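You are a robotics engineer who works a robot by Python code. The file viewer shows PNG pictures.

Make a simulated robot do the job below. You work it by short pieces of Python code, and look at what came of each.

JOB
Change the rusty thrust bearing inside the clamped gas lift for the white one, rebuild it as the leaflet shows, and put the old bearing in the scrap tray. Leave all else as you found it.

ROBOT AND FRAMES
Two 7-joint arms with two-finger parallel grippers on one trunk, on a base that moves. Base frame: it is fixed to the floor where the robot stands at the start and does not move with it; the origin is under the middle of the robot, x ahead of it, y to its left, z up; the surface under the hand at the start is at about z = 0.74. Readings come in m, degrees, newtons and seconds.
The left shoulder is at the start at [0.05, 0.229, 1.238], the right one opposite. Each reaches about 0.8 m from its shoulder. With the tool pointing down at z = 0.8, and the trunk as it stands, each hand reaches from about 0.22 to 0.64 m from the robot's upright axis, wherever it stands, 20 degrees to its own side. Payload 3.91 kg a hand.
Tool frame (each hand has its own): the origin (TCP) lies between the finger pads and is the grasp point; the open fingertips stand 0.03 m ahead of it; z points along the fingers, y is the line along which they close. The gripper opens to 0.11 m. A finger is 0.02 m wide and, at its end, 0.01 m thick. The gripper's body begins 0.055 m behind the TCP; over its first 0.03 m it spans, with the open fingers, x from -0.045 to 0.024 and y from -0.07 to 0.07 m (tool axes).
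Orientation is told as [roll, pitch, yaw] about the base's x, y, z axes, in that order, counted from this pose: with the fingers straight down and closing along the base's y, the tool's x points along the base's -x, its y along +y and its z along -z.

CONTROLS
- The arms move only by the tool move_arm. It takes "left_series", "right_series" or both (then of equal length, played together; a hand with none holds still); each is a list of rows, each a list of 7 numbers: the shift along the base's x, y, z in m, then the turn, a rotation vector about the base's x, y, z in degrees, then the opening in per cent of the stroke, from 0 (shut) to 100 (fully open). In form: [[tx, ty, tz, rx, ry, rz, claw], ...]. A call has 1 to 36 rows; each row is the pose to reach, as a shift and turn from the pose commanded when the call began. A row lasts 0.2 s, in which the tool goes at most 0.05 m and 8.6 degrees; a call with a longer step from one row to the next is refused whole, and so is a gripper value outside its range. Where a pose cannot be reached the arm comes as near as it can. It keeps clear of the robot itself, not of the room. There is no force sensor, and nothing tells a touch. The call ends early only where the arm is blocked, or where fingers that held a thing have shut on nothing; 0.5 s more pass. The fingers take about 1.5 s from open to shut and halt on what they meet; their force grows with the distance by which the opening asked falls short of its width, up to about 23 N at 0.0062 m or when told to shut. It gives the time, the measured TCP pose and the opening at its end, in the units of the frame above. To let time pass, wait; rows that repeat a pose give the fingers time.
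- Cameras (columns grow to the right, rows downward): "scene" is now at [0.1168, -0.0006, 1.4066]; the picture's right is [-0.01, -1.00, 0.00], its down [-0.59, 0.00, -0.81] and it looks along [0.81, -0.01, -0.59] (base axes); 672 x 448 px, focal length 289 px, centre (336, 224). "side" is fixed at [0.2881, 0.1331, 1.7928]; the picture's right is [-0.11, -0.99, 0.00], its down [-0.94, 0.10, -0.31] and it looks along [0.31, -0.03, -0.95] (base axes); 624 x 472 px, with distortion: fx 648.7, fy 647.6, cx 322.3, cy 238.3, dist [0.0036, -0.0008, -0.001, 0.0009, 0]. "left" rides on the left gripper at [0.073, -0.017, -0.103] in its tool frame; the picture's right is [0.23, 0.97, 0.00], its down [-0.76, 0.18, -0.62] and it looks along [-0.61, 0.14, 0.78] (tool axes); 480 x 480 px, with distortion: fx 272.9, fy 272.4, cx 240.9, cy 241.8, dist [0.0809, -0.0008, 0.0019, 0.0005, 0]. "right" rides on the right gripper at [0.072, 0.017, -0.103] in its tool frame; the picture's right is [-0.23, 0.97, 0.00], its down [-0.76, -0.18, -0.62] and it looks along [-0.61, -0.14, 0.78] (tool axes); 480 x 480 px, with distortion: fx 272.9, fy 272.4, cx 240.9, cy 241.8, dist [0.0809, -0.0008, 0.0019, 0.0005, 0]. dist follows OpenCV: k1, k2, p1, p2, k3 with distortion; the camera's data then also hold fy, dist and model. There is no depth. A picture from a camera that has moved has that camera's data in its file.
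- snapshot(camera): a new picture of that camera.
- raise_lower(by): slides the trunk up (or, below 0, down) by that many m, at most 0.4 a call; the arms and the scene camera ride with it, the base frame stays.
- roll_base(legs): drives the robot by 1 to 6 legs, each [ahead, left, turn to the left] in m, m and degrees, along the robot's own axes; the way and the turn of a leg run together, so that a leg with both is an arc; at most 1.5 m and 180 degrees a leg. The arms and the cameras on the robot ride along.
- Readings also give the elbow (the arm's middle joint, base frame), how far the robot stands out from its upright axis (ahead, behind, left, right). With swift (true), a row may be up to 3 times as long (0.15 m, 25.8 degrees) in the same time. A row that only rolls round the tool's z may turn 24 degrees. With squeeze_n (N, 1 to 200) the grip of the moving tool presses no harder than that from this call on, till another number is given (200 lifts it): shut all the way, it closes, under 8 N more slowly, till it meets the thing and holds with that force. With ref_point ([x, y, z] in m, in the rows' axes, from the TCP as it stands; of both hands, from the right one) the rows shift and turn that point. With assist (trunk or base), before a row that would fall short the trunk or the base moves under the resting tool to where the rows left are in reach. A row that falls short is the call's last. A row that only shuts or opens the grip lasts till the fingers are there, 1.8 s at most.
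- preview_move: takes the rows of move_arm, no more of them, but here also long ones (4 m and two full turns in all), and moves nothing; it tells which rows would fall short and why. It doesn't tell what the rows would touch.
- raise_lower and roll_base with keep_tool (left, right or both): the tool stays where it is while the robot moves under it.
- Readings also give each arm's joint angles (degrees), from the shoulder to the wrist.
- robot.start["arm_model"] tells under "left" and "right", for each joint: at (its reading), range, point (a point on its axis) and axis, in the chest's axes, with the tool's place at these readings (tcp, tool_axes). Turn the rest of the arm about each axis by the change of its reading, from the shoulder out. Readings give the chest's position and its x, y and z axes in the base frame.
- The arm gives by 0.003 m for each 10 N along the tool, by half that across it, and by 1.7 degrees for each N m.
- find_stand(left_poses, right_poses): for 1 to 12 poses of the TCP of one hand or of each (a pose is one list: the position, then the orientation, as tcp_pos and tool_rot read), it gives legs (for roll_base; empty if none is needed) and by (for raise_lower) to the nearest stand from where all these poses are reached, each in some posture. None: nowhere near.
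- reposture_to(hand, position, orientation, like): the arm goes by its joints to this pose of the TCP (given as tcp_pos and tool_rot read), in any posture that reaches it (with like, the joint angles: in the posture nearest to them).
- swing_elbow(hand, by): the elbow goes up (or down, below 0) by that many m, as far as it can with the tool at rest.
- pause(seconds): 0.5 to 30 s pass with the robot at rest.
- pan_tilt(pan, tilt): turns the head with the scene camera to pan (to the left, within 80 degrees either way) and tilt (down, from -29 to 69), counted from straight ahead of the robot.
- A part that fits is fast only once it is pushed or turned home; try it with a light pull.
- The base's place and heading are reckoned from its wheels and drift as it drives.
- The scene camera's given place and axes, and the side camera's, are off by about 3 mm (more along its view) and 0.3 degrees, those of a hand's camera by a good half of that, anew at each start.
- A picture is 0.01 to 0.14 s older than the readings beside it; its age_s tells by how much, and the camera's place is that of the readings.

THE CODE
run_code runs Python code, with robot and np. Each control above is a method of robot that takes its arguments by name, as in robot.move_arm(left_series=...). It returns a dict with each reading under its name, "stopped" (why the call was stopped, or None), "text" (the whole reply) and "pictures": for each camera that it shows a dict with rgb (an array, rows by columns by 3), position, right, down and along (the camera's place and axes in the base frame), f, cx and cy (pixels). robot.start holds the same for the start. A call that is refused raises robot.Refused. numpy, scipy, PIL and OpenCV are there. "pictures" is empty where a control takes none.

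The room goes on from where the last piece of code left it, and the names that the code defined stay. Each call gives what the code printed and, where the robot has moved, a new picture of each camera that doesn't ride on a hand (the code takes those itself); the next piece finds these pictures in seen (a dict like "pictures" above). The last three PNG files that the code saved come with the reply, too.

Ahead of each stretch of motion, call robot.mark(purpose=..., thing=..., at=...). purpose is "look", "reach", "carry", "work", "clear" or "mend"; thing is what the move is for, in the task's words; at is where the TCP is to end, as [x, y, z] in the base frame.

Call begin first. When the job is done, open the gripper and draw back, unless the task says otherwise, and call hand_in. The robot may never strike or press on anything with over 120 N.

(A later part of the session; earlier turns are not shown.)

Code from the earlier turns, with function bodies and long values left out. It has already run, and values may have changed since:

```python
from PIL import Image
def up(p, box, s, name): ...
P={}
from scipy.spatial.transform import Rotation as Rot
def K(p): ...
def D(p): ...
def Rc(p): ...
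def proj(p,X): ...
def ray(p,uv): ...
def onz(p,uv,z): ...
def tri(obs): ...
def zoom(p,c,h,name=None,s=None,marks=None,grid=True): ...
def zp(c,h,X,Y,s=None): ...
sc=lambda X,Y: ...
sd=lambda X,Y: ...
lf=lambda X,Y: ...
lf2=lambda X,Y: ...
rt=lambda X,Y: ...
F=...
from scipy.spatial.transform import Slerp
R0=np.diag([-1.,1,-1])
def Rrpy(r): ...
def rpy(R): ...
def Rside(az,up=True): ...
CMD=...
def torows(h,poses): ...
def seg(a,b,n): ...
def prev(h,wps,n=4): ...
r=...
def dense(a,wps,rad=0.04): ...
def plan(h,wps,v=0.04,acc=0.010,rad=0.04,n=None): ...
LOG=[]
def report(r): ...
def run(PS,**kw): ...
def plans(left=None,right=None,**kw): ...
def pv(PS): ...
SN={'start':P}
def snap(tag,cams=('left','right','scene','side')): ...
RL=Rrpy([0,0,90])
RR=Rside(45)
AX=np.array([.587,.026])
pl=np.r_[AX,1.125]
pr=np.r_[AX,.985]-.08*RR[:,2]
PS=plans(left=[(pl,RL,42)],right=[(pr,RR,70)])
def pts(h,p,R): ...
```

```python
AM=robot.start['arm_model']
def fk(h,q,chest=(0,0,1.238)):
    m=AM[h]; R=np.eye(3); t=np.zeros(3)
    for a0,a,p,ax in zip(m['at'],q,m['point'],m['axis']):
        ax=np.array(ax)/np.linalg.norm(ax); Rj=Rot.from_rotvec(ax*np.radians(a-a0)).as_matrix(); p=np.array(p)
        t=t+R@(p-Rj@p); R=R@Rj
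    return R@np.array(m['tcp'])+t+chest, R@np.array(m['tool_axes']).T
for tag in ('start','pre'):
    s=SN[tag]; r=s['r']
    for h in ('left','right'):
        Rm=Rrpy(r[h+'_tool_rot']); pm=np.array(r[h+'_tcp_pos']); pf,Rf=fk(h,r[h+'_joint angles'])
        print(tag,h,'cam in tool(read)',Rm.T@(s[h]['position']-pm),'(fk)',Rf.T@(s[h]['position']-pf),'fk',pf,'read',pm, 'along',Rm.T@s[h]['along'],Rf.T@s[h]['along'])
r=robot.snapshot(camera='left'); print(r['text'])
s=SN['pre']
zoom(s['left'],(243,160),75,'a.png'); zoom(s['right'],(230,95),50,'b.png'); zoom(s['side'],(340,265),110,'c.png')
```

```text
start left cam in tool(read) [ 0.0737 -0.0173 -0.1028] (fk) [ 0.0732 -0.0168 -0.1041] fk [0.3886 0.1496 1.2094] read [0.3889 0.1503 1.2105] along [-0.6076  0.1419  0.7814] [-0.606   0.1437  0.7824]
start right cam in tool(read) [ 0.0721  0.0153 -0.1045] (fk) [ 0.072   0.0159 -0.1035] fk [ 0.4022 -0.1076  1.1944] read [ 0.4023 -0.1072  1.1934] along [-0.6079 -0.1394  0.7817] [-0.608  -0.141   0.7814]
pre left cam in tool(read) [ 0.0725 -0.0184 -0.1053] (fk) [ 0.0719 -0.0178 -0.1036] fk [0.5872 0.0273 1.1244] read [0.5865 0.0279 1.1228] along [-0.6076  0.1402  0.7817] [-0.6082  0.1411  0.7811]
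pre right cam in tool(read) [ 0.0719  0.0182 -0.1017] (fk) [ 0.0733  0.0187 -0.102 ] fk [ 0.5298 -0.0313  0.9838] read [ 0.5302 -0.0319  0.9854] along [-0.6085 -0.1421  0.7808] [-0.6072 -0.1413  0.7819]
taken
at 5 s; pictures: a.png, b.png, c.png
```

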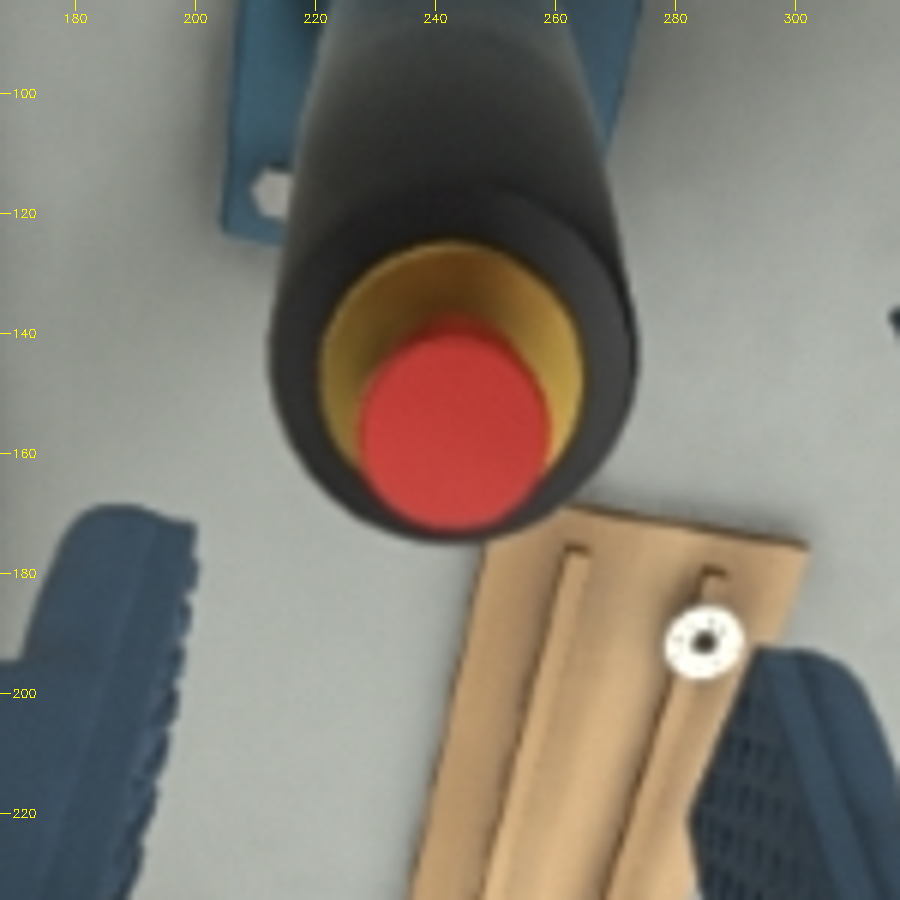

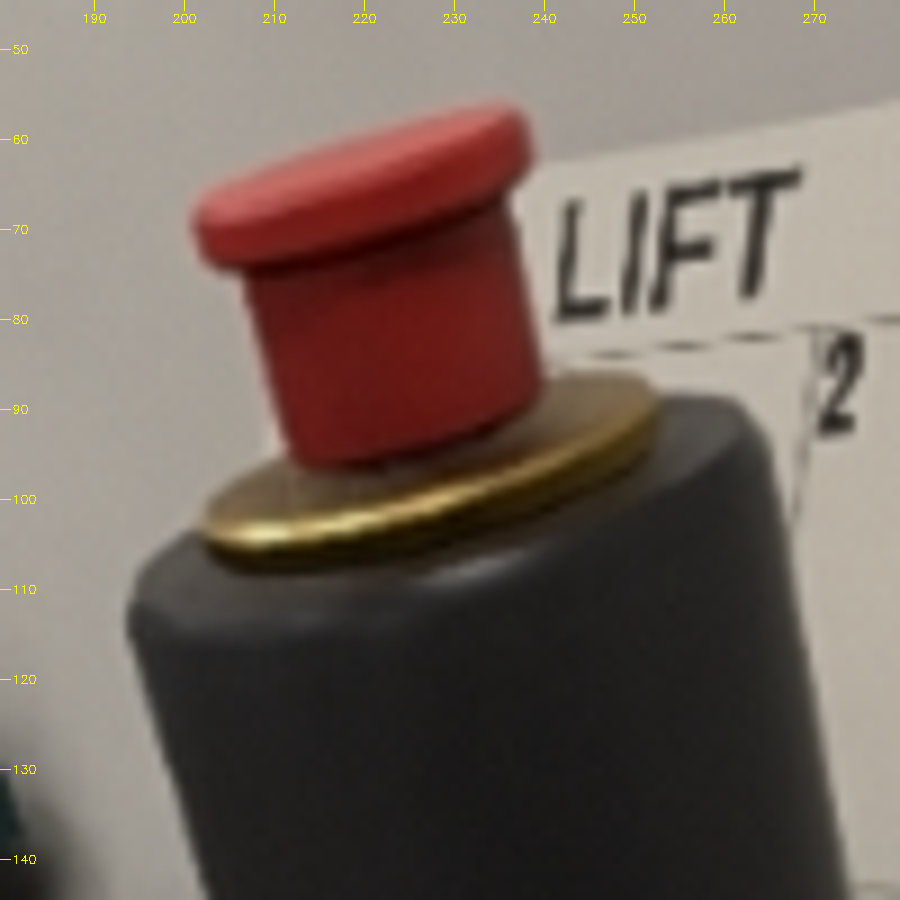

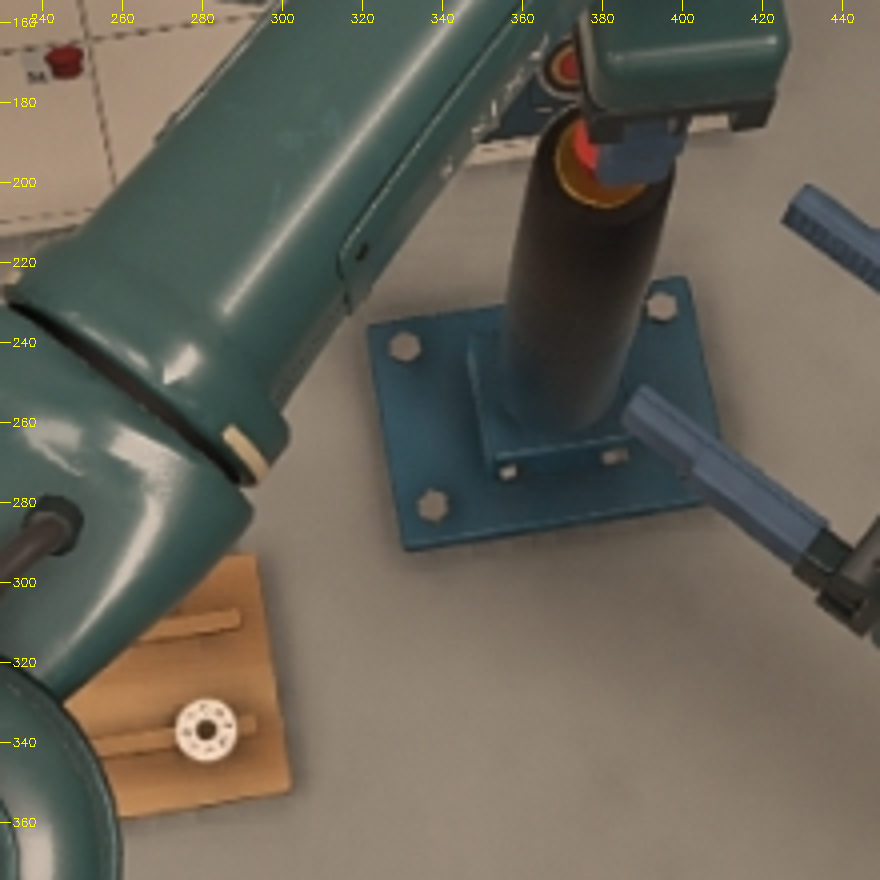

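```python
for tag in ('start','pre'):
    s=SN[tag]
    for h in ('left','right'):
        pc,Rcmd,_=s['cmd'][h]
        print(tag,h,Rcmd.T@(s[h]['position']-pc),(Rc(s[h])@Rcmd).ravel())
s=SN['pre']
zoom(s['left'],(180,112),112,'a.png'); zoom(s['left'],(250,215),75,'b.png'); zoom(s['right'],(330,150),150,'c.png')
```

```text
start left [ 0.0735 -0.017  -0.1033] [ 0.2284  0.9736 -0.0009 -0.7607  0.1778 -0.6243 -0.6076  0.1433  0.7812]
start right [ 0.0722  0.0159 -0.1037] [-0.2276  0.9738 -0.0015 -0.7607 -0.1788 -0.624  -0.6079 -0.1408  0.7814]
pre left [ 0.0705 -0.0183 -0.1031] [ 0.2296  0.9733 -0.0002 -0.7609  0.1793 -0.6236 -0.6069  0.1434  0.7817]
pre right [ 0.072  0.019 -0.103] [-0.232   0.9727 -0.0027 -0.7608 -0.1832 -0.6226 -0.6062 -0.1424  0.7825]
at 5 s; pictures: a.png, b.png, c.png
```

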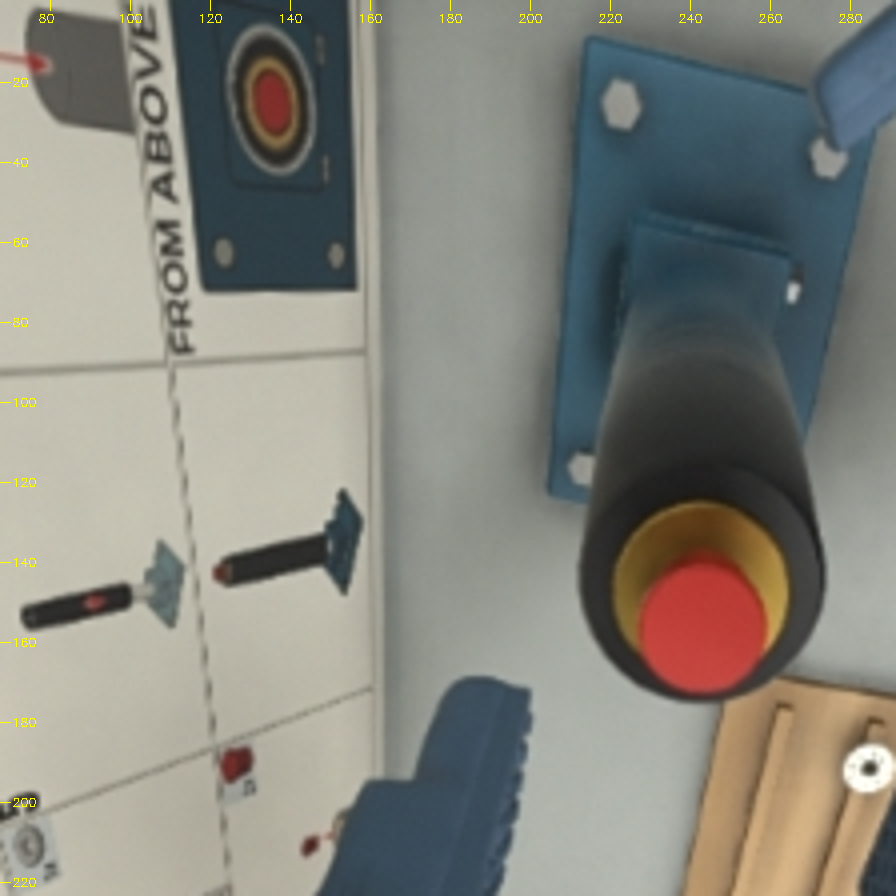

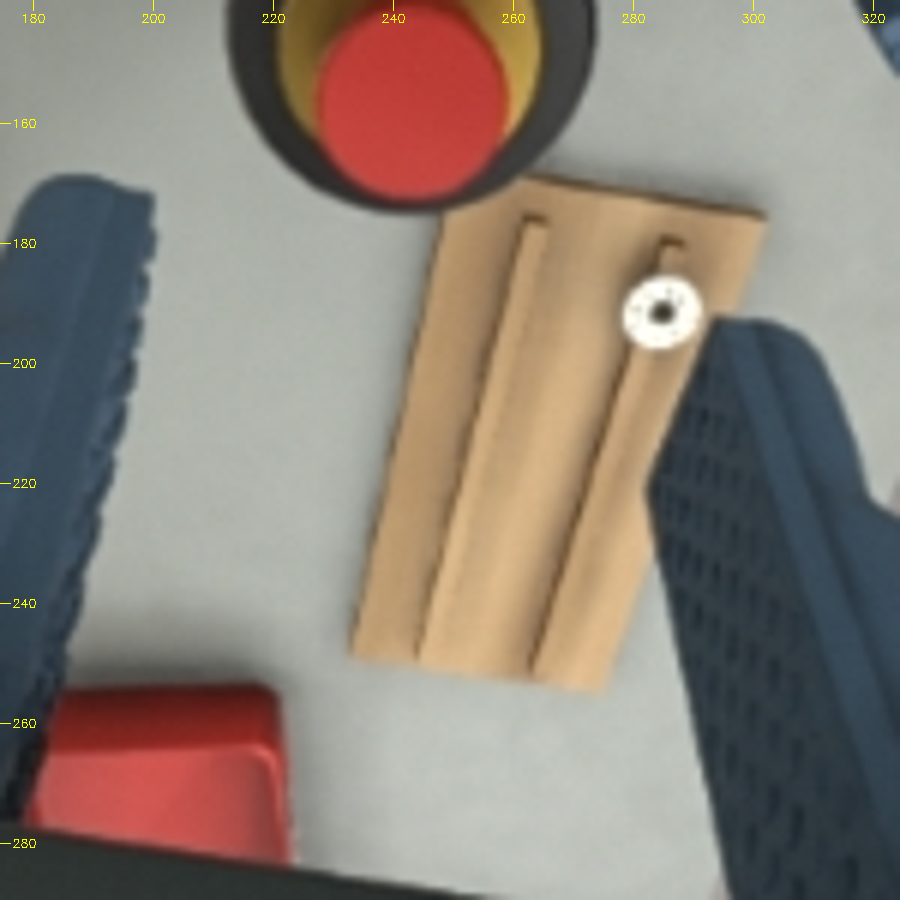

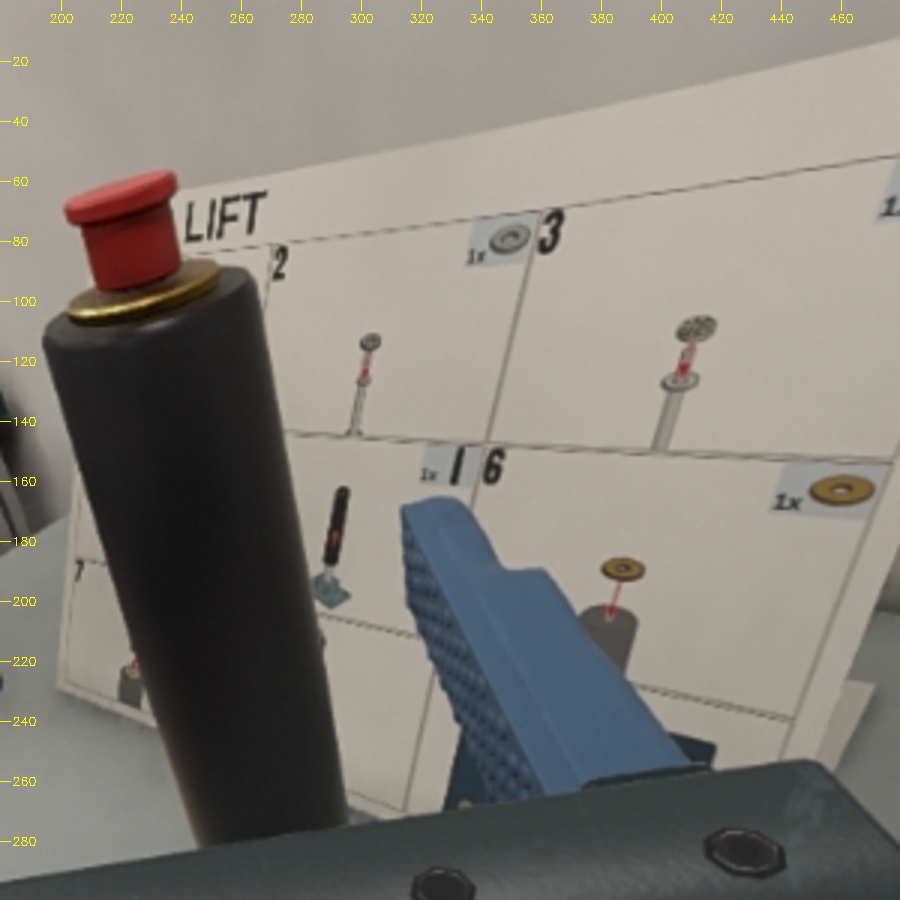

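```python
from scipy.optimize import least_squares
S0=SN['start'];S1=SN['pre']
def toolcam(h):
    sg=1 if h=='left' else -1
    p=dict(S0[h]); p['position']=np.array([.0725,-.017*sg,-.1033])
    p['right']=np.array([.229*sg,.9734,0]);p['down']=np.array([-.7608,.179*sg,-.6238]);p['along']=np.array([-.6072,.1428*sg,.7816]); return p
for h,ops in (('left',(.1098,.0481)),('right',(.11,.0789))):
    for o in ops:
        print(h,o,np.round(proj(toolcam(h),[[x,y*o/2,.03] for y in (-1,1) for x in (.01,-.01)]),1).tolist())
def mosaic(ims,name,cols=2):
    while len(ims)%cols: ims.append(np.zeros_like(ims[0]))
    Image.fromarray(np.vstack([np.hstack(ims[i:i+cols]) for i in range(0,len(ims),cols)])).save(name)
for h,ops,nm in (('left',(.1098,.0481),'a.png'),('right',(.11,.0789),'b.png')):
    ims=[]
    for S,o in zip((S0,S1),ops):
        for y in (-1,1):
            m=proj(toolcam(h),[[x,y*o/2,z] for x in (.01,-.01) for z in (.03,.02,.01)])
            c=(m[0]+m[3])/2; print(h,o,y,c.astype(int))
            ims.append(zoom(S[h],c.astype(int),35,s=8,marks=m))
    mosaic(ims,nm)
```

```text
left 0.1098 [[136.9, 156.0], [137.3, 191.5], [341.9, 200.8], [326.3, 229.3]]
left 0.0481 [[199.7, 170.3], [194.9, 203.2], [288.4, 189.6], [276.9, 219.6]]
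right 0.11 [[139.9, 200.8], [155.4, 229.4], [345.2, 155.9], [344.8, 191.5]]
right 0.0789 [[166.5, 195.3], [180.1, 224.5], [312.8, 163.3], [315.1, 197.5]]
left 0.1098 -1 [137 173]
left 0.1098 1 [334 215]
left 0.0481 -1 [197 186]
left 0.0481 1 [282 204]
right 0.11 -1 [147 215]
right 0.11 1 [344 173]
right 0.0789 -1 [173 209]
right 0.0789 1 [313 180]
at 5 s; pictures: a.png, b.png
```

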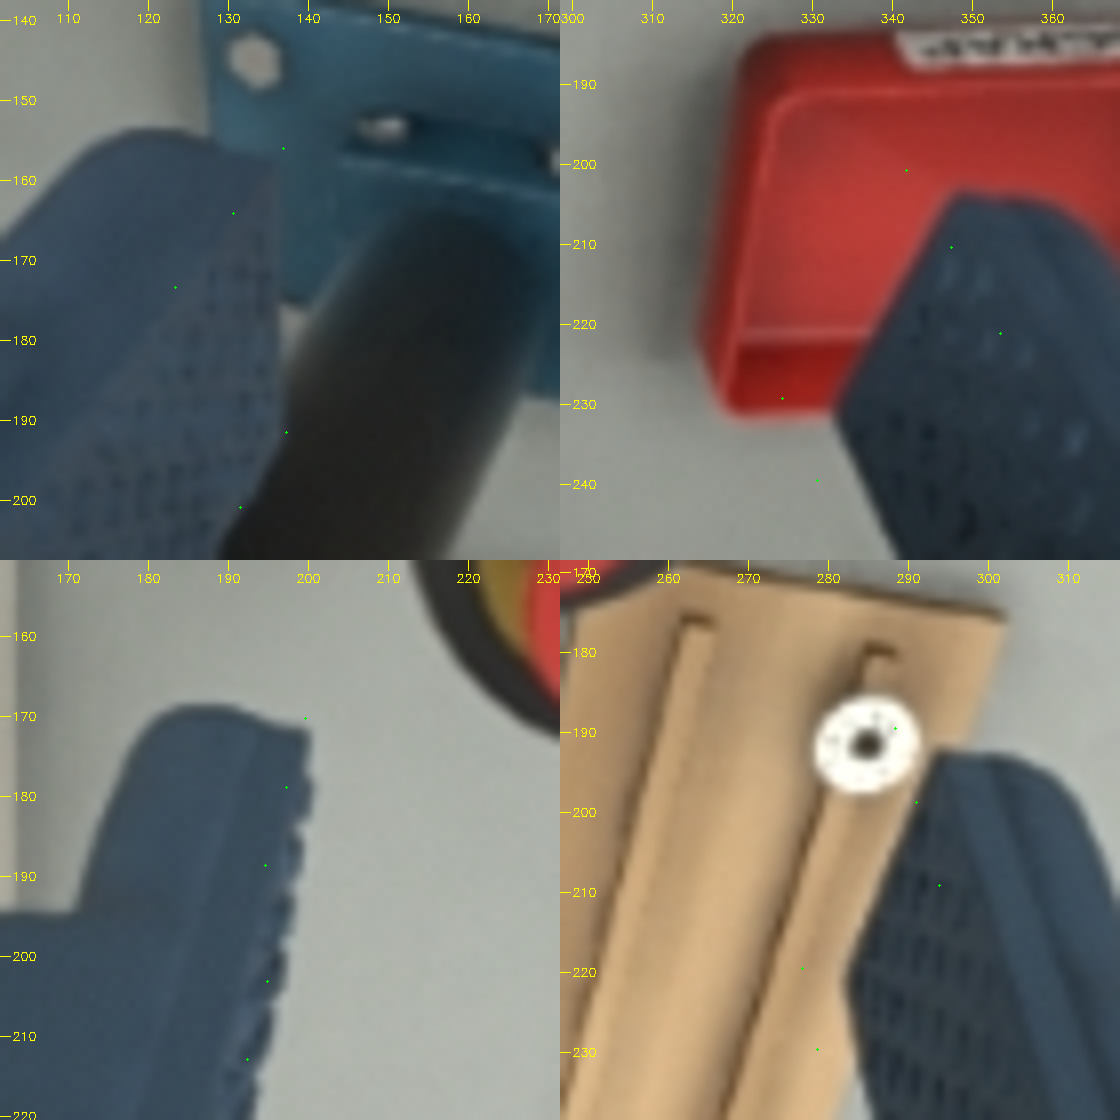

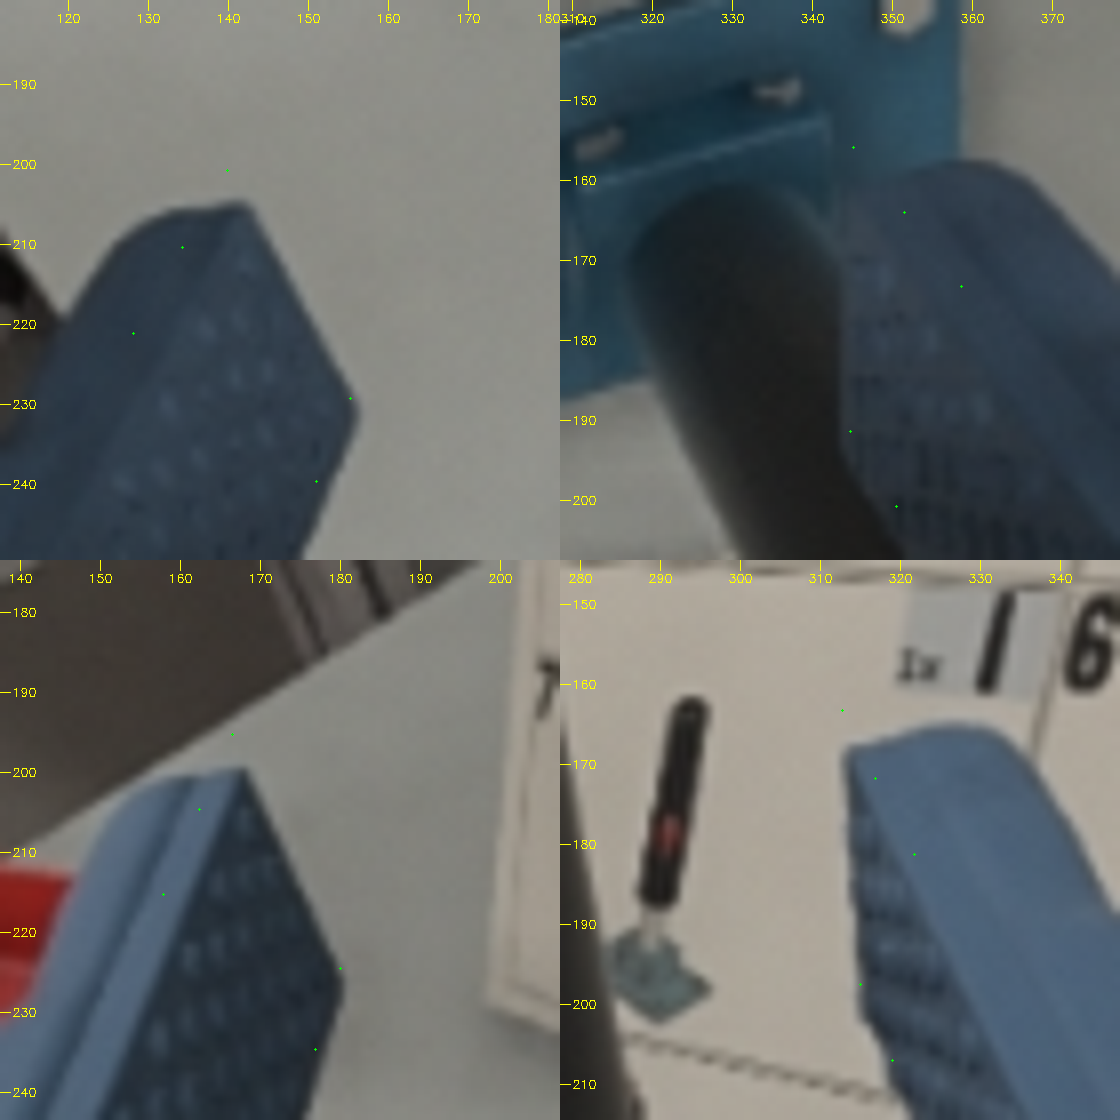

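```python
OB={}
def ob(name,tag,cam,uv): OB.setdefault(name,{})[(tag,cam)]=np.array(uv,float)
camof=lambda p:[c for c in ('scene','side','left','right') if P[c] is p][0]
for k,v in F.items():
    for p,uv in v: ob(k,'start',camof(p),uv)
sd0=lambda X,Y:(120+X/4-.5,10+Y/4-.5); x2=lambda X,Y:(X/2-.5,Y/2-.5)
r1=lambda X,Y:zp((330,150),150,X,Y); l1=lambda X,Y:zp((180,112),112,X,Y); l2=lambda X,Y:zp((250,215),75,X,Y); sd1=lambda X,Y:zp((340,265),110,X,Y)
for n,a,b,c in [('i2',(792,201),(510,238),(507,108)),('w2',(652,312),(370,342),(429,161)),('b3',(1003,262),(696,328),(615,155)),('i6',(1150,360),(841,490),(695,224))]:
    ob(n,'start','side',sd0(*a));ob(n,'pre','right',r1(*b));ob(n,'start','scene',sc(*c)[1])
ob('w2','pre','left',x2(25,336))
ob('w6','start','side',sd0(1010,457));ob('w6','pre','right',r1(623,569));ob('w6','pre','left',x2(122,26));ob('w6','start','left',lf(360,829)[1]);ob('w6','start','right',rt(270,865)[1])
ob('c7','start','side',sd0(384,732));ob('c7','pre','left',l1(310,845));ob('c7','start','right',rt(767,600)[1]);ob('c7','start','scene',sc(255,407)[1]);ob('c7','start','left',x2(514,484))
ob('i7','start','side',sd0(505,641));ob('i7','pre','left',l1(236,764));ob('i7','start','scene',sc(331,354)[1]);ob('i7','start','left',x2(466,507))
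ob('fa','start','side',sd0(1016,645));ob('fa','pre','left',l1(272,101));ob('fa','start','right',rt(227,713)[1])
ob('i4','start','side',sd0(470,458));ob('i4','pre','left',l1(29,846))
ob('boltFR','pre','left',l1(621,104));ob('boltNR','pre','left',l1(829,158));ob('boltNL','start','side',sd1(433,505))
ob('bear','pre','left',l2(662,312));ob('bear','start','side',sd1(206,730))
ob('bdNR','pre','left',l2(766,216));ob('bdNR','start','side',sd1(291,791));ob('bdFR','start','side',sd1(256,553))
ob('bdFL','pre','left',l2(349,658));ob('bdNL','pre','left',l2(603,695));ob('bdNL','start','left',lf2(812,318)[1])
ob('r1R','pre','left',l2(673,245));ob('r1R','start','side',sd1(255,723));ob('r2R','pre','left',l2(535,223));ob('r2R','start','side',sd1(240,618))
ob('cap','pre','left',zp((243,160),75,455,434));ob('cap','pre','right',zp((230,95),50,357,163))
ob('brass','pre','left',zp((243,160),75,452,373));ob('brass','pre','right',zp((230,95),50,430,455))
FT=[('left',.1098,1,-1,(136.3,157.2)),('left',.1098,1,1,(347.6,203.2)),('left',.1098,-1,1,(332.3,231.0)),
('left',.0481,1,-1,(200.5,171.6)),('left',.0481,1,1,(293.2,192.0)),('left',.0481,-1,1,(282.0,221.3)),
('right',.11,1,-1,(142.3,204.3)),('right',.11,-1,-1,(156.7,231.0)),('right',.11,-1,1,(343.5,194.5)),
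('right',.0789,1,-1,(168.2,199.3)),('right',.0789,-1,-1,(180.7,226.7)),('right',.0789,1,1,(312.8,167.6)),('right',.0789,-1,1,(315,201.5))]
CAMS=['scene','side','left','right']
def adj(p,d):
    q=dict(p);R=Rc(p); q['position']=np.array(p['position'])+R.T@d[:3]*1e-3
    R2=Rot.from_rotvec(d[3:6],degrees=True).as_matrix().T@R; q['right'],q['down'],q['along']=R2; return q
def BA(verbose=True):
    global MT,VW,PT
    names=[n for n in OB if len(OB[n])>1]; views=sorted({k for n in names for k in OB[n] if k[1] in('left','right')})
    X0=np.array([tri([(SN[t][c],uv) for (t,c),uv in OB[n].items()])[0] for n in names])
    def un(x): return dict(zip(CAMS,x[:24].reshape(4,6))),dict(zip(views,x[24:24+6*len(views)].reshape(-1,6))),dict(zip(names,X0+1e-3*x[24+6*len(views):-2].reshape(-1,3))),x[-2:]
    by={}
    for n in names:
        for k,uv in OB[n].items(): by.setdefault(k,[]).append((n,uv))
    def res(x,show=False):
        M,V,X,e=un(x); o=[]
        for k,l in by.items():
            p=adj(SN[k[0]][k[1]],M[k[1]]+V.get(k,0)); d=proj(p,[X[n] for n,_ in l])-np.array([uv for _,uv in l]); o+=list(d.ravel()/.4)
            if show: print(k,'rms',np.sqrt((d**2).mean()).round(2),'max',l[np.abs(d).max(1).argmax()][0],np.abs(d).max().round(2))
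        for h,op,sx,sy,uv in FT:
            d=proj(adj(toolcam(h),M[h]),[sx*(.0095+e[0]*1e-3),sy*(op/2+e[1]*1e-3),.03])[0]-uv; o+=list(d/.5)
            if show: print(d.round(1),end=' ')
        for c in CAMS: o+=list(M[c]/(np.array([3,3,5,.3,.3,.3])*(1 if c in('scene','side') else .6)))
        for k in views: o+=list(V[k]/[.7,.7,.7,.08,.08,.08])
        return np.r_[o,e/.4]
    sol=least_squares(res,np.zeros(24+6*len(views)+3*len(names)+2),loss='soft_l1',f_scale=2)
    MT,VW,PT,e=un(sol.x); sdv=np.sqrt(np.diag(np.linalg.inv(sol.jac.T@sol.jac)))
    if verbose:
        res(sol.x,True);print()
        for i,c in enumerate(CAMS): print(c,MT[c].round(2),sdv[6*i:6*i+6].round(2))
        for k in VW: print(k,VW[k].round(2))
        print(e)
        for n in PT: print(n,PT[n])
def C(tag,c): return adj(SN[tag][c],MT[c]+VW.get((tag,c),0))
BA()
```

```text
('start', 'scene') rms 0.18 max cap 0.53
('start', 'side') rms 0.1 max bdNR 0.27
('start', 'left') rms 0.17 max brass 0.44
('pre', 'left') rms 0.17 max boltNR 0.52
('pre', 'right') rms 0.14 max cap 0.27
('start', 'right') rms 0.18 max boltNR 0.51
[ 0.3 -0.1] [ 0.1 -0.1] [-0.4  0.2] [0.1 0. ] [ 0.2 -0.2] [-0.4  0. ] [-0.1  0.2] [-0.   0.3] [ 0.3 -0.2] [-0.  -0.2] [ 0.1 -0.1] [-0.   0.5] [-0.1 -1.4] 
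scene [ 3.01  4.37  2.5  -0.41 -0.14 -0.18] [1.75 2.09 1.85 0.15 0.13 0.12]
side [ 1.59  0.57 -1.82 -0.09 -0.03  0.05] [1.75 1.71 2.27 0.1  0.1  0.1 ]
left [-1.63 -1.27  2.81  0.02  0.02 -0.01] [0.27 0.3  0.77 0.1  0.09 0.08]
right [-0.6  -1.22 -4.1  -0.03  0.1  -0.05] [0.31 0.34 0.78 0.11 0.09 0.09]
('pre', 'left') [ 0.07 -0.19 -0.47  0.05  0.04 -0.01]
('pre', 'right') [-0.72  1.03  0.19 -0.02 -0.01 -0.  ]
('start', 'left') [-0.01  1.05  0.08 -0.07 -0.02 -0.  ]
('start', 'right') [ 0.25  0.19  0.07 -0.03  0.01  0.02]
[0.2192 0.7004]
cap [0.5888 0.0245 1.0436]
brass [0.589  0.024  1.0272]
boltNR [ 0.5566 -0.032   0.7565]
boltNL [0.5517 0.0781 0.7545]
boltFL [0.6211 0.0818 0.7559]
boltFR [ 0.6274 -0.0285  0.7549]
bear [0.468  0.1791 0.7592]
bdFR [0.5414 0.153  0.7455]
bdNR [0.4428 0.1478 0.7441]
bdFL [0.5319 0.3534 0.7453]
r1R [0.4701 0.1596 0.7521]
r2R [0.5136 0.1616 0.7528]
r1L [0.4583 0.337  0.7578]
r2L [0.5042 0.3409 0.7535]
i2 [0.8332 0.0798 0.9705]
w2 [0.8119 0.1355 0.9387]
b3 [0.8187 0.0013 0.9392]
i6 [ 0.7962 -0.0569  0.8943]
w6 [ 0.7756 -0.0011  0.8646]
c7 [0.7175 0.2658 0.7855]
i7 [0.7386 0.2097 0.8184]
fa [ 0.7301 -0.0036  0.782 ]
i4 [0.782  0.2114 0.8951]
bdNL [0.4317 0.3475 0.7466]
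at 5 s; pictures: none, as the robot has not moved
```

```python
from scipy.ndimage import map_coordinates, gaussian_filter1d
def circ(c,r,n=72,a=None):
    a=np.linspace(0,2*np.pi,n,endpoint=False) if a is None else np.radians(a); return np.array(c)+r*np.c_[np.cos(a),np.sin(a),0*a]
def edges(p,c,r,angs,w=2.5,chan=None):
    angs=np.array(angs,float); uv=proj(p,circ(c,r,a=angs)); t=proj(p,circ(c,r,a=angs+.5))-uv; t/=np.linalg.norm(t,axis=1)[:,None]; nr=np.c_[t[:,1],-t[:,0]]
    im=p['rgb'].astype(float); im=im if chan is None else chan(im)[...,None]
    ss=np.arange(-w-1,w+1.01,.1); out=[]
    for q,n in zip(uv,nr):
        L=q+ss[:,None]*n; v=np.stack([map_coordinates(im[...,k],[L[:,1],L[:,0]],order=1) for k in range(im.shape[2])],1)
        g=np.linalg.norm(gaussian_filter1d(v,5,axis=0,order=1),axis=1); g[:10]=0;g[-10:]=0; out.append(L[g.argmax()])
    return np.array(out)
def fitc(p,c,r,angs,free='xyr',w=2.5,chan=None,it=3):
    v=np.r_[c,r].astype(float); idx=['xyzr'.index(k) for k in free]
    for i in range(it):
        E=edges(p,v[:3],v[3],angs,w if i==0 else min(w,1.5),chan); Ds=np.array([ray(p,e)[1] for e in E]); o=np.array(p['position'])
        def res(x):
            u=v.copy();u[idx]+=x*1e-3; X=o+Ds*((u[2]-o[2])/Ds[:,2])[:,None]; return (np.linalg.norm(X[:,:2]-u[:2],axis=1)-u[3])*1e3
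        s=least_squares(res,np.zeros(len(idx)),loss='cauchy',f_scale=.15); v[idx]+=s.x*1e-3
    return v,float(np.median(np.abs(res(np.zeros(len(idx))))).round(3)),E
pL=C('pre','left');pR=C('pre','right')
A=np.arange
v1,e1,E1=fitc(pL,PT['cap'],.01,A(-30,210,6));print(v1,e1)
v2,e2,E2=fitc(pL,PT['brass'],.015,A(150,390,6));print(v2,e2)
v3,e3,E3=fitc(pL,[.589,.024,1.024],.021,A(0,180,6));print(v3,e3)
v4,e4,E4=fitc(C('pre','side'),PT['bear'],.0125,A(0,360,10));print(v4,e4)
v4,e4,E4=fitc(C('start','left'),PT['bear'],.0125,A(0,360,10));print(v4,e4)
zoom(pL,(243,150),45,'a.png',marks=np.r_[E1,E2,E3])
c=np.array([.589,.0243,0])
m=np.r_[circ(c+[0,0,1.0436],.01),circ(c+[0,0,1.0272],.015),circ(c+[0,0,1.0247],.015),circ(c+[0,0,1.0276],.008),circ(c+[0,0,1.0247],.021)]
zoom(pR,(230,95),50,'b.png',marks=proj(pR,m))
```

```text
[0.5886 0.025  1.0436 0.011 ] 0.087
[0.589  0.025  1.0272 0.0159] 0.084
[0.5887 0.0246 1.024  0.0225] 0.077
[0.468  0.1789 0.7592 0.0123] 0.153
[0.468  0.1791 0.7592 0.0124] 0.032
at 5 s; pictures: a.png, b.png
```

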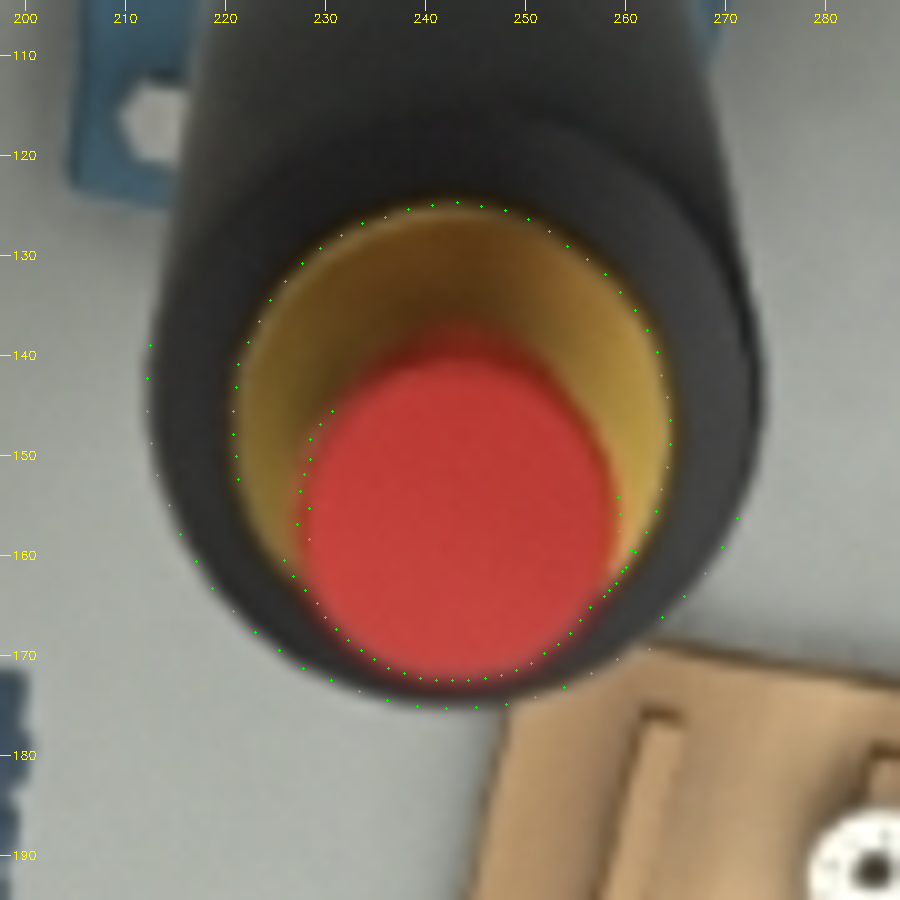

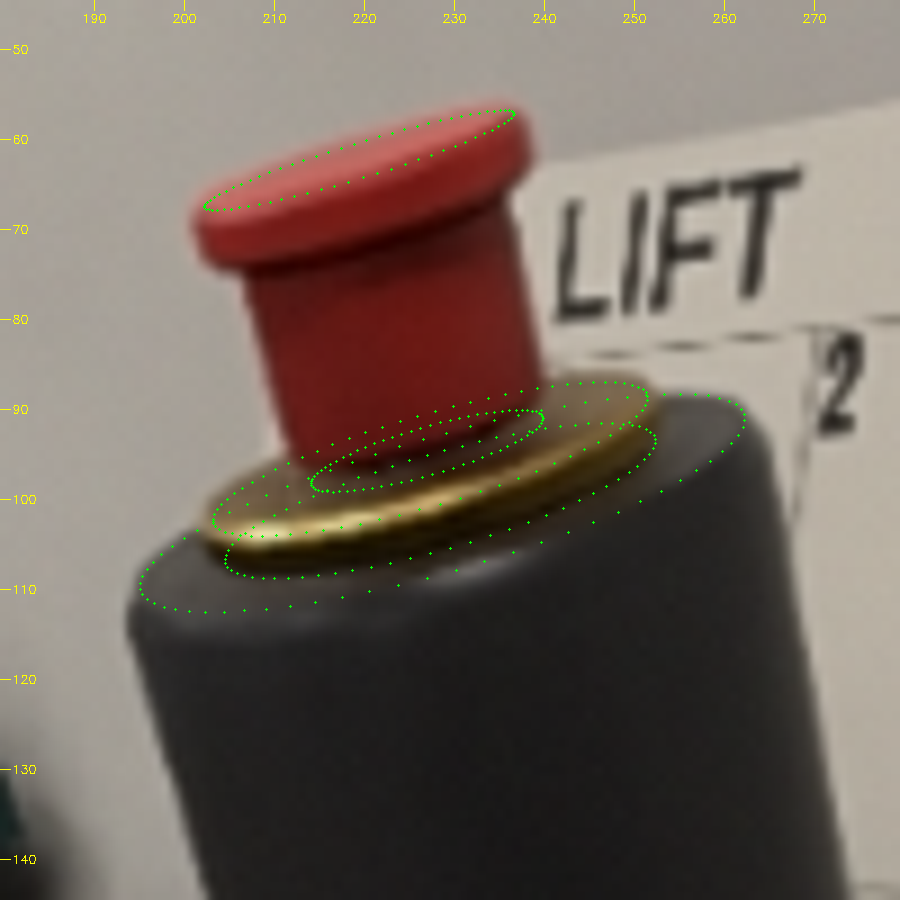

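```python
def tcpc(tag,h,p=None):
    p=p or C(tag,h); m=adj(toolcam(h),MT[h]); R=Rc(p).T@Rc(m); return p['position']-R@m['position'],R
def show(tag):
    for h in ('left','right'):
        if h in SN[tag]:
            p,R=tcpc(tag,h); c=SN[tag]['cmd'][h]; r=SN[tag]['r']; pf,_=fk(h,r[h+'_joint angles'],(0,0,r['chest position'][2]))
            print(tag,h,'tcp(cam)',p,'-cmd',((p-c[0])*1e3).round(1),'fk-cmd',((pf-c[0])*1e3).round(1),'rot',Rot.from_matrix(R@c[1].T).as_rotvec(degrees=True).round(2))
show('start');show('pre')
AX=np.array([.5888,.0246])
pl=np.r_[AX,1.0615]-[.001,.002,0]; pr=np.r_[AX,.985]-[.0005,-.0007,0]
PS=plans(left=[(pl,RL,32)],right=[(pr,RR,56)],acc=.006)
t=pv(PS);print(t)
if t=='every row is in reach':
    robot.mark(purpose='reach',thing='red cap and tube of the gas lift',at=pl.tolist())
    run(PS); s=snap('cap0'); show('cap0')
    zoom(s['left'],(240,200),75,'a.png'); zoom(s['right'],(240,150),150,'b.png')
```

```text
start left tcp(cam) [0.3887 0.15   1.2107] -cmd [0.  0.2 0.7] fk-cmd [-0.1 -0.2 -0.7] rot [ 0.06 -0.1  -0.04]
start right tcp(cam) [ 0.4031 -0.1082  1.1947] -cmd [ 0.7 -0.6  0.5] fk-cmd [-0.2 -0.   0.1] rot [ 0.1  -0.07  0.08]
pre left tcp(cam) [0.5882 0.0274 1.125 ] -cmd [ 1.2  1.4 -0. ] fk-cmd [ 0.2  1.3 -0.6] rot [-0.07  0.03  0.07]
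pre right tcp(cam) [ 0.5311 -0.0314  0.9839] -cmd [ 0.7 -0.8 -1.1] fk-cmd [-0.6 -0.8 -1.2] rot [ 0.15  0.11 -0.16]
every row is in reach
t 7.1 stopped None chest [-0.0008, -0.0004, 1.238] base [0.0032, 0.0011, 0.2]
left [0.5866, 0.0228, 1.0597] err mm [-1.2  0.2 -1.8] rot err [-0.   0.1  0.3] open 0.0356 [94.9, 1.7, -98.5, 46.7, -80.6, 87.4, -45.4]
right [0.5892, 0.0259, 0.9866] err mm [0.9 0.6 1.6] rot err [ 0.  -0.  -0.2] open 0.0621 [35.5, 18.6, -54.3, 80.5, -59.7, 0.0, -81.8]
cap0 left tcp(cam) [0.5864 0.023  1.0612] -cmd [-1.4  0.4 -0.3] fk-cmd [-0.7  0.1 -0.8] rot [-0.04  0.18  0.11]
cap0 right tcp(cam) [0.5888 0.0242 0.9852] -cmd [ 0.5 -1.1  0.2] fk-cmd [ 0.4 -0.5  0.1] rot [-0.04 -0.13 -0.15]
at 7 s; pictures: scene, side, a.png, b.png
```

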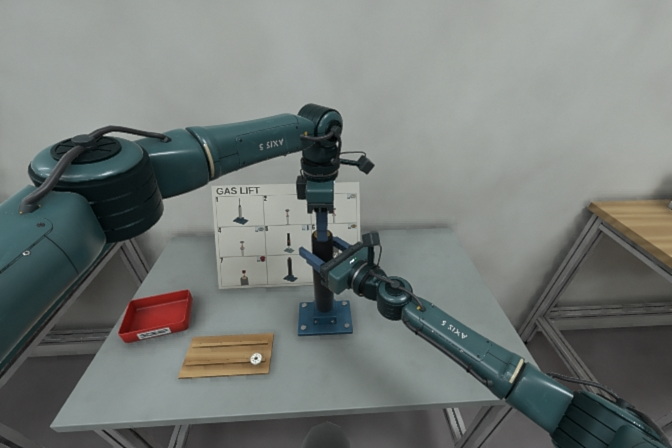

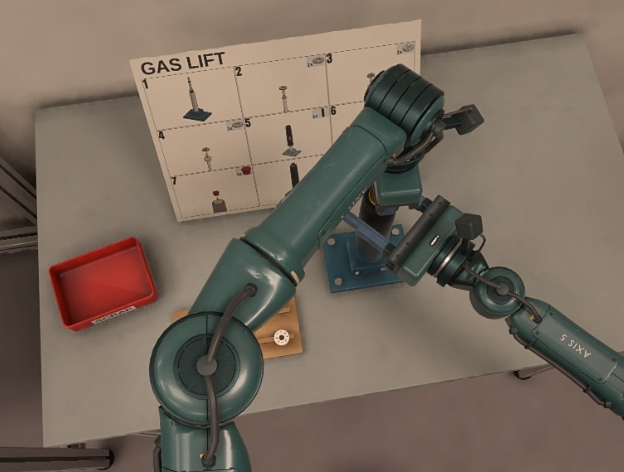

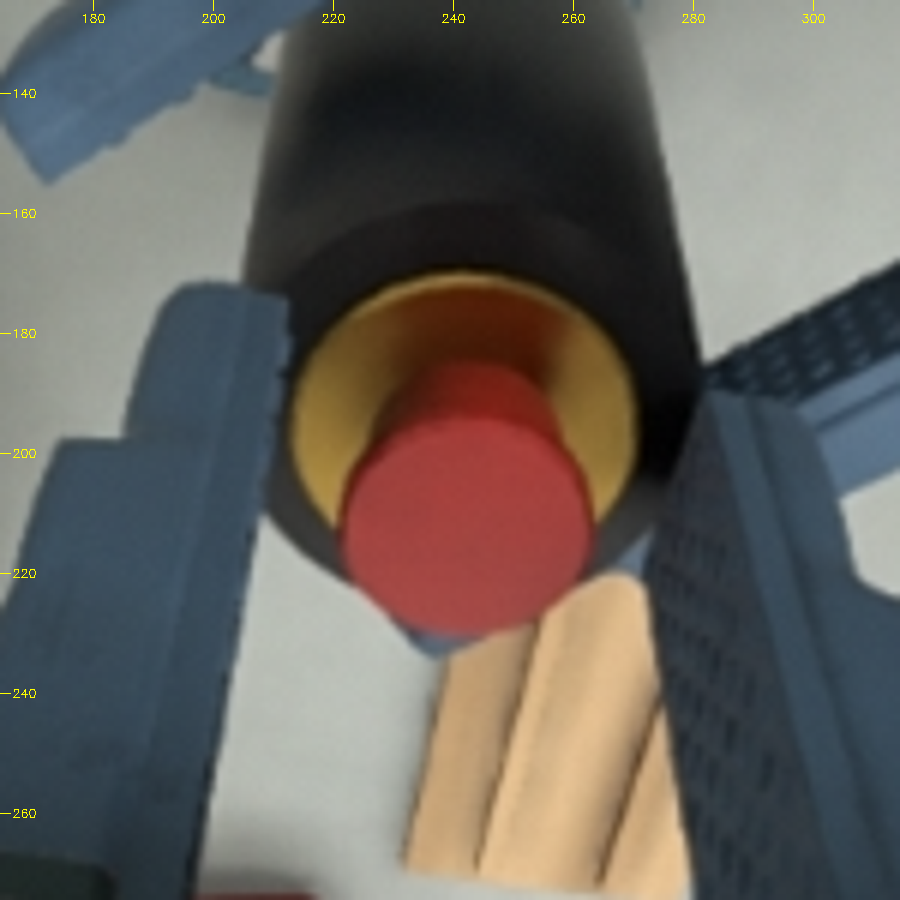

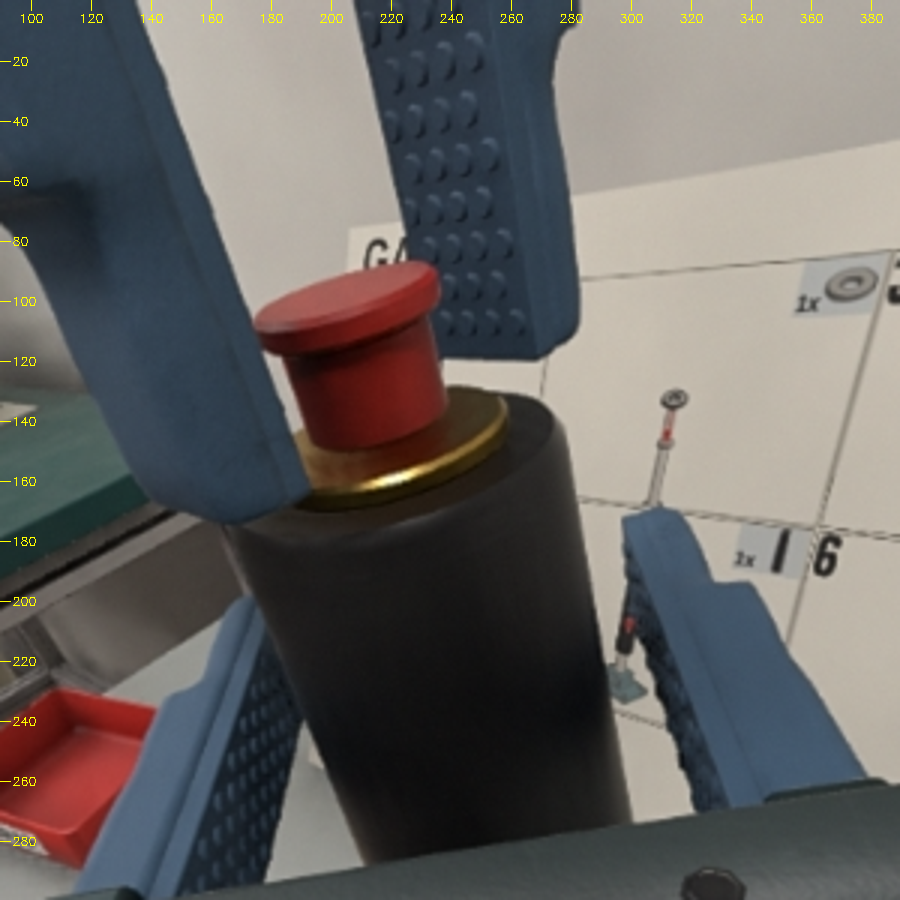

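```python
def rel(tag,h):
    "camera with position relative to the hand's TCP, base axes"
    p=dict(C(tag,h)); t,R=tcpc(tag,h); p['position']=p['position']-t; return p
pL=rel('cap0','left'); pR=rel('cap0','right')
v1,e1,E1=fitc(pL,[.002,.001,-.0185],.011,A(-30,210,6),'xyz',w=4);print('cap',v1*1e3,e1)
v2,e2,E2=fitc(pL,[.002,.001,-.0345],.016,A(150,390,6),'xyz',w=3);print('brass',v2*1e3,e2)
v3,e3,E3=fitc(pR,[0,0,.058],.011,A(-40,130,5),'xyz',w=3);print('cap R',v3*1e3,e3)
zoom(pL,(243,200),45,'a.png',marks=np.r_[E1,E2])
c=np.array([0,0,-.985])
m=np.r_[circ(c+[0,0,1.0430],.011),circ(c+[0,0,1.0270],.016),circ(c+[0,0,1.0247],.016),circ(c+[0,0,1.0286],.0085),circ(c+[0,0,1.0237],.0225)]
tips=np.array([[.5868+sx*(.0178+.0007),.0232+sy*.0097,1.0312-.985] for sx in(-1,1) for sy in np.linspace(-1,1,9)])-np.r_[AX,0]
zoom(pR,(225,135),64,'b.png',marks=proj(pR,np.r_[m,tips]),s=8)
```

```text
cap [  0.4462   1.8677 -17.6672  11.    ] 0.316
brass [  0.3022   2.199  -34.693   16.    ] 0.053
cap R [ 4.431   5.8626 57.689  11.    ] 0.18
at 7 s; pictures: a.png, b.png
```

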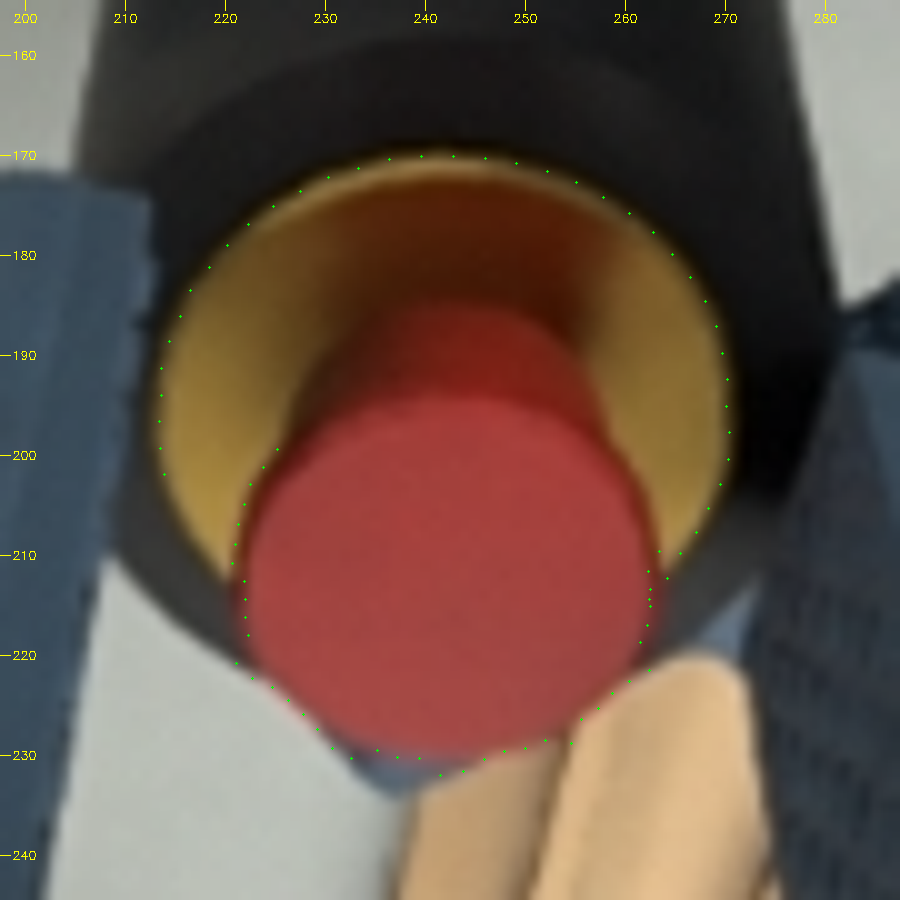

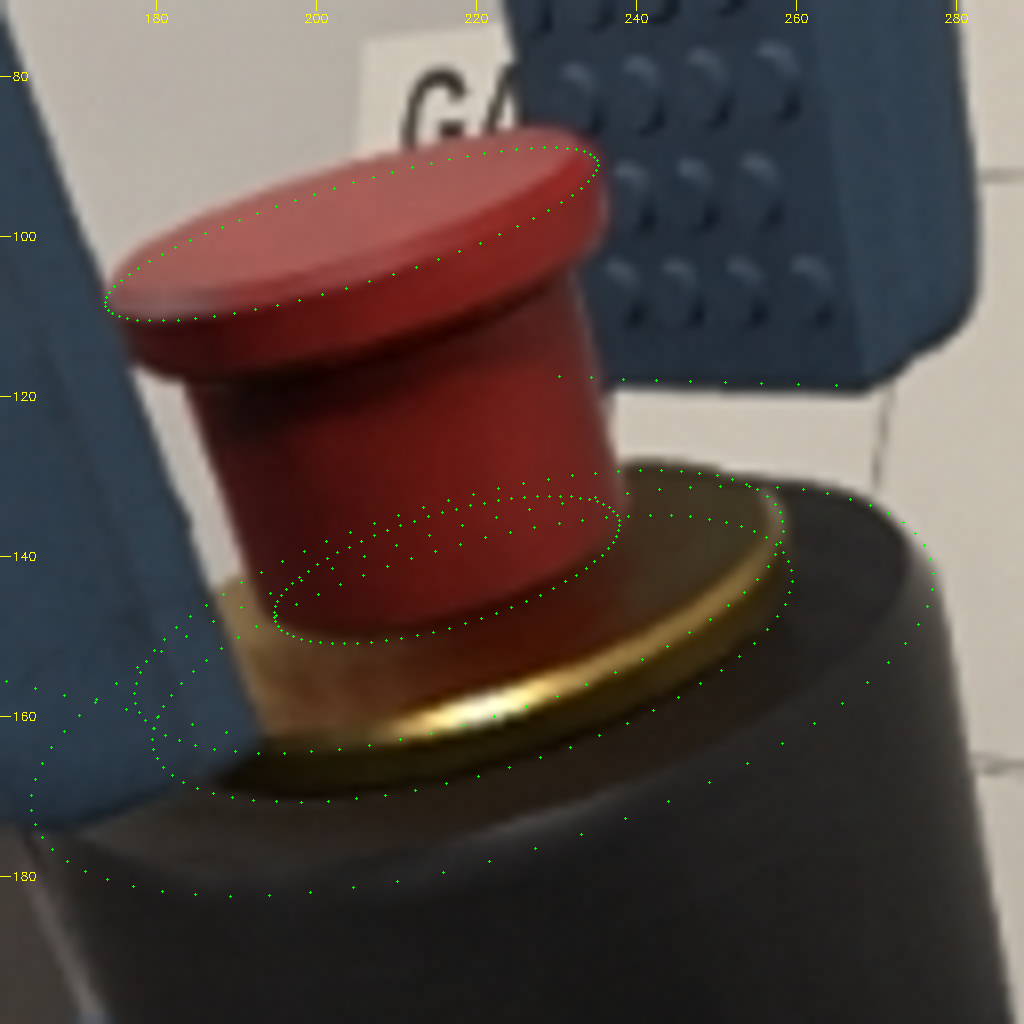

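```python
def at(h,d=(0,0,0),g=None): return (CMD[h][0]+np.array(d,float),CMD[h][1],CMD[h][2] if g is None else g)
d=np.array([.0005,.002,0])
robot.mark(purpose='reach',thing='red cap and tube of the gas lift',at=(CMD['left'][0]+d).tolist())
run({'left':[at('left',d,26),at('left',d,0)],'right':[at('right',g=50),at('right',g=0)]})
s=snap('cap1'); CAPG=CMD['left'][0].copy(); TUBEG=CMD['right'][0].copy()
robot.mark(purpose='work',thing='red cap',at=(CAPG+[0,0,.03]).tolist())
run({'left':[at('left',(0,0,z)) for z in (.001,.003,.006,.010,.015,.021,.027,.03)]})
s2=snap('cap2')
mosaic([zoom(s['left'],(240,200),70,s=4),zoom(s['right'],(220,110),70,s=4),zoom(s2['left'],(240,200),70,s=4),zoom(s2['right'],(215,90),70,s=4)],'a.png')
```

```text
t 8.1 stopped None chest [-0.0009, -0.0006, 1.238] base [0.0032, 0.0011, 0.2]
left [0.5882, 0.0242, 1.0601] err mm [-0.1 -0.4 -1.4] rot err [-0.   0.1  0.3] open 0.0204 [94.9, 1.9, -98.5, 46.7, -80.6, 87.3, -45.6]
right [0.5892, 0.0257, 0.9865] err mm [0.9 0.4 1.5] rot err [ 0.  -0.  -0.2] open 0.0464 [35.5, 18.6, -54.3, 80.5, -59.7, 0.0, -81.8]
t 10.0 stopped None chest [-0.0008, -0.0004, 1.238] base [0.0032, 0.0011, 0.2]
left [0.5882, 0.0241, 1.0917] err mm [-0.1 -0.5  0.2] rot err [-0.   0.1  0.3] open 0.0204 [97.6, 1.6, -97.3, 45.7, -79.5, 90.3, -46.1]
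right [0.5892, 0.0257, 0.9865] err mm [0.9 0.4 1.5] rot err [ 0.  0. -0.] open 0.0464 [35.5, 18.6, -54.3, 80.6, -59.7, 0.0, -81.8]
at 10 s; pictures: scene, side, a.png
```

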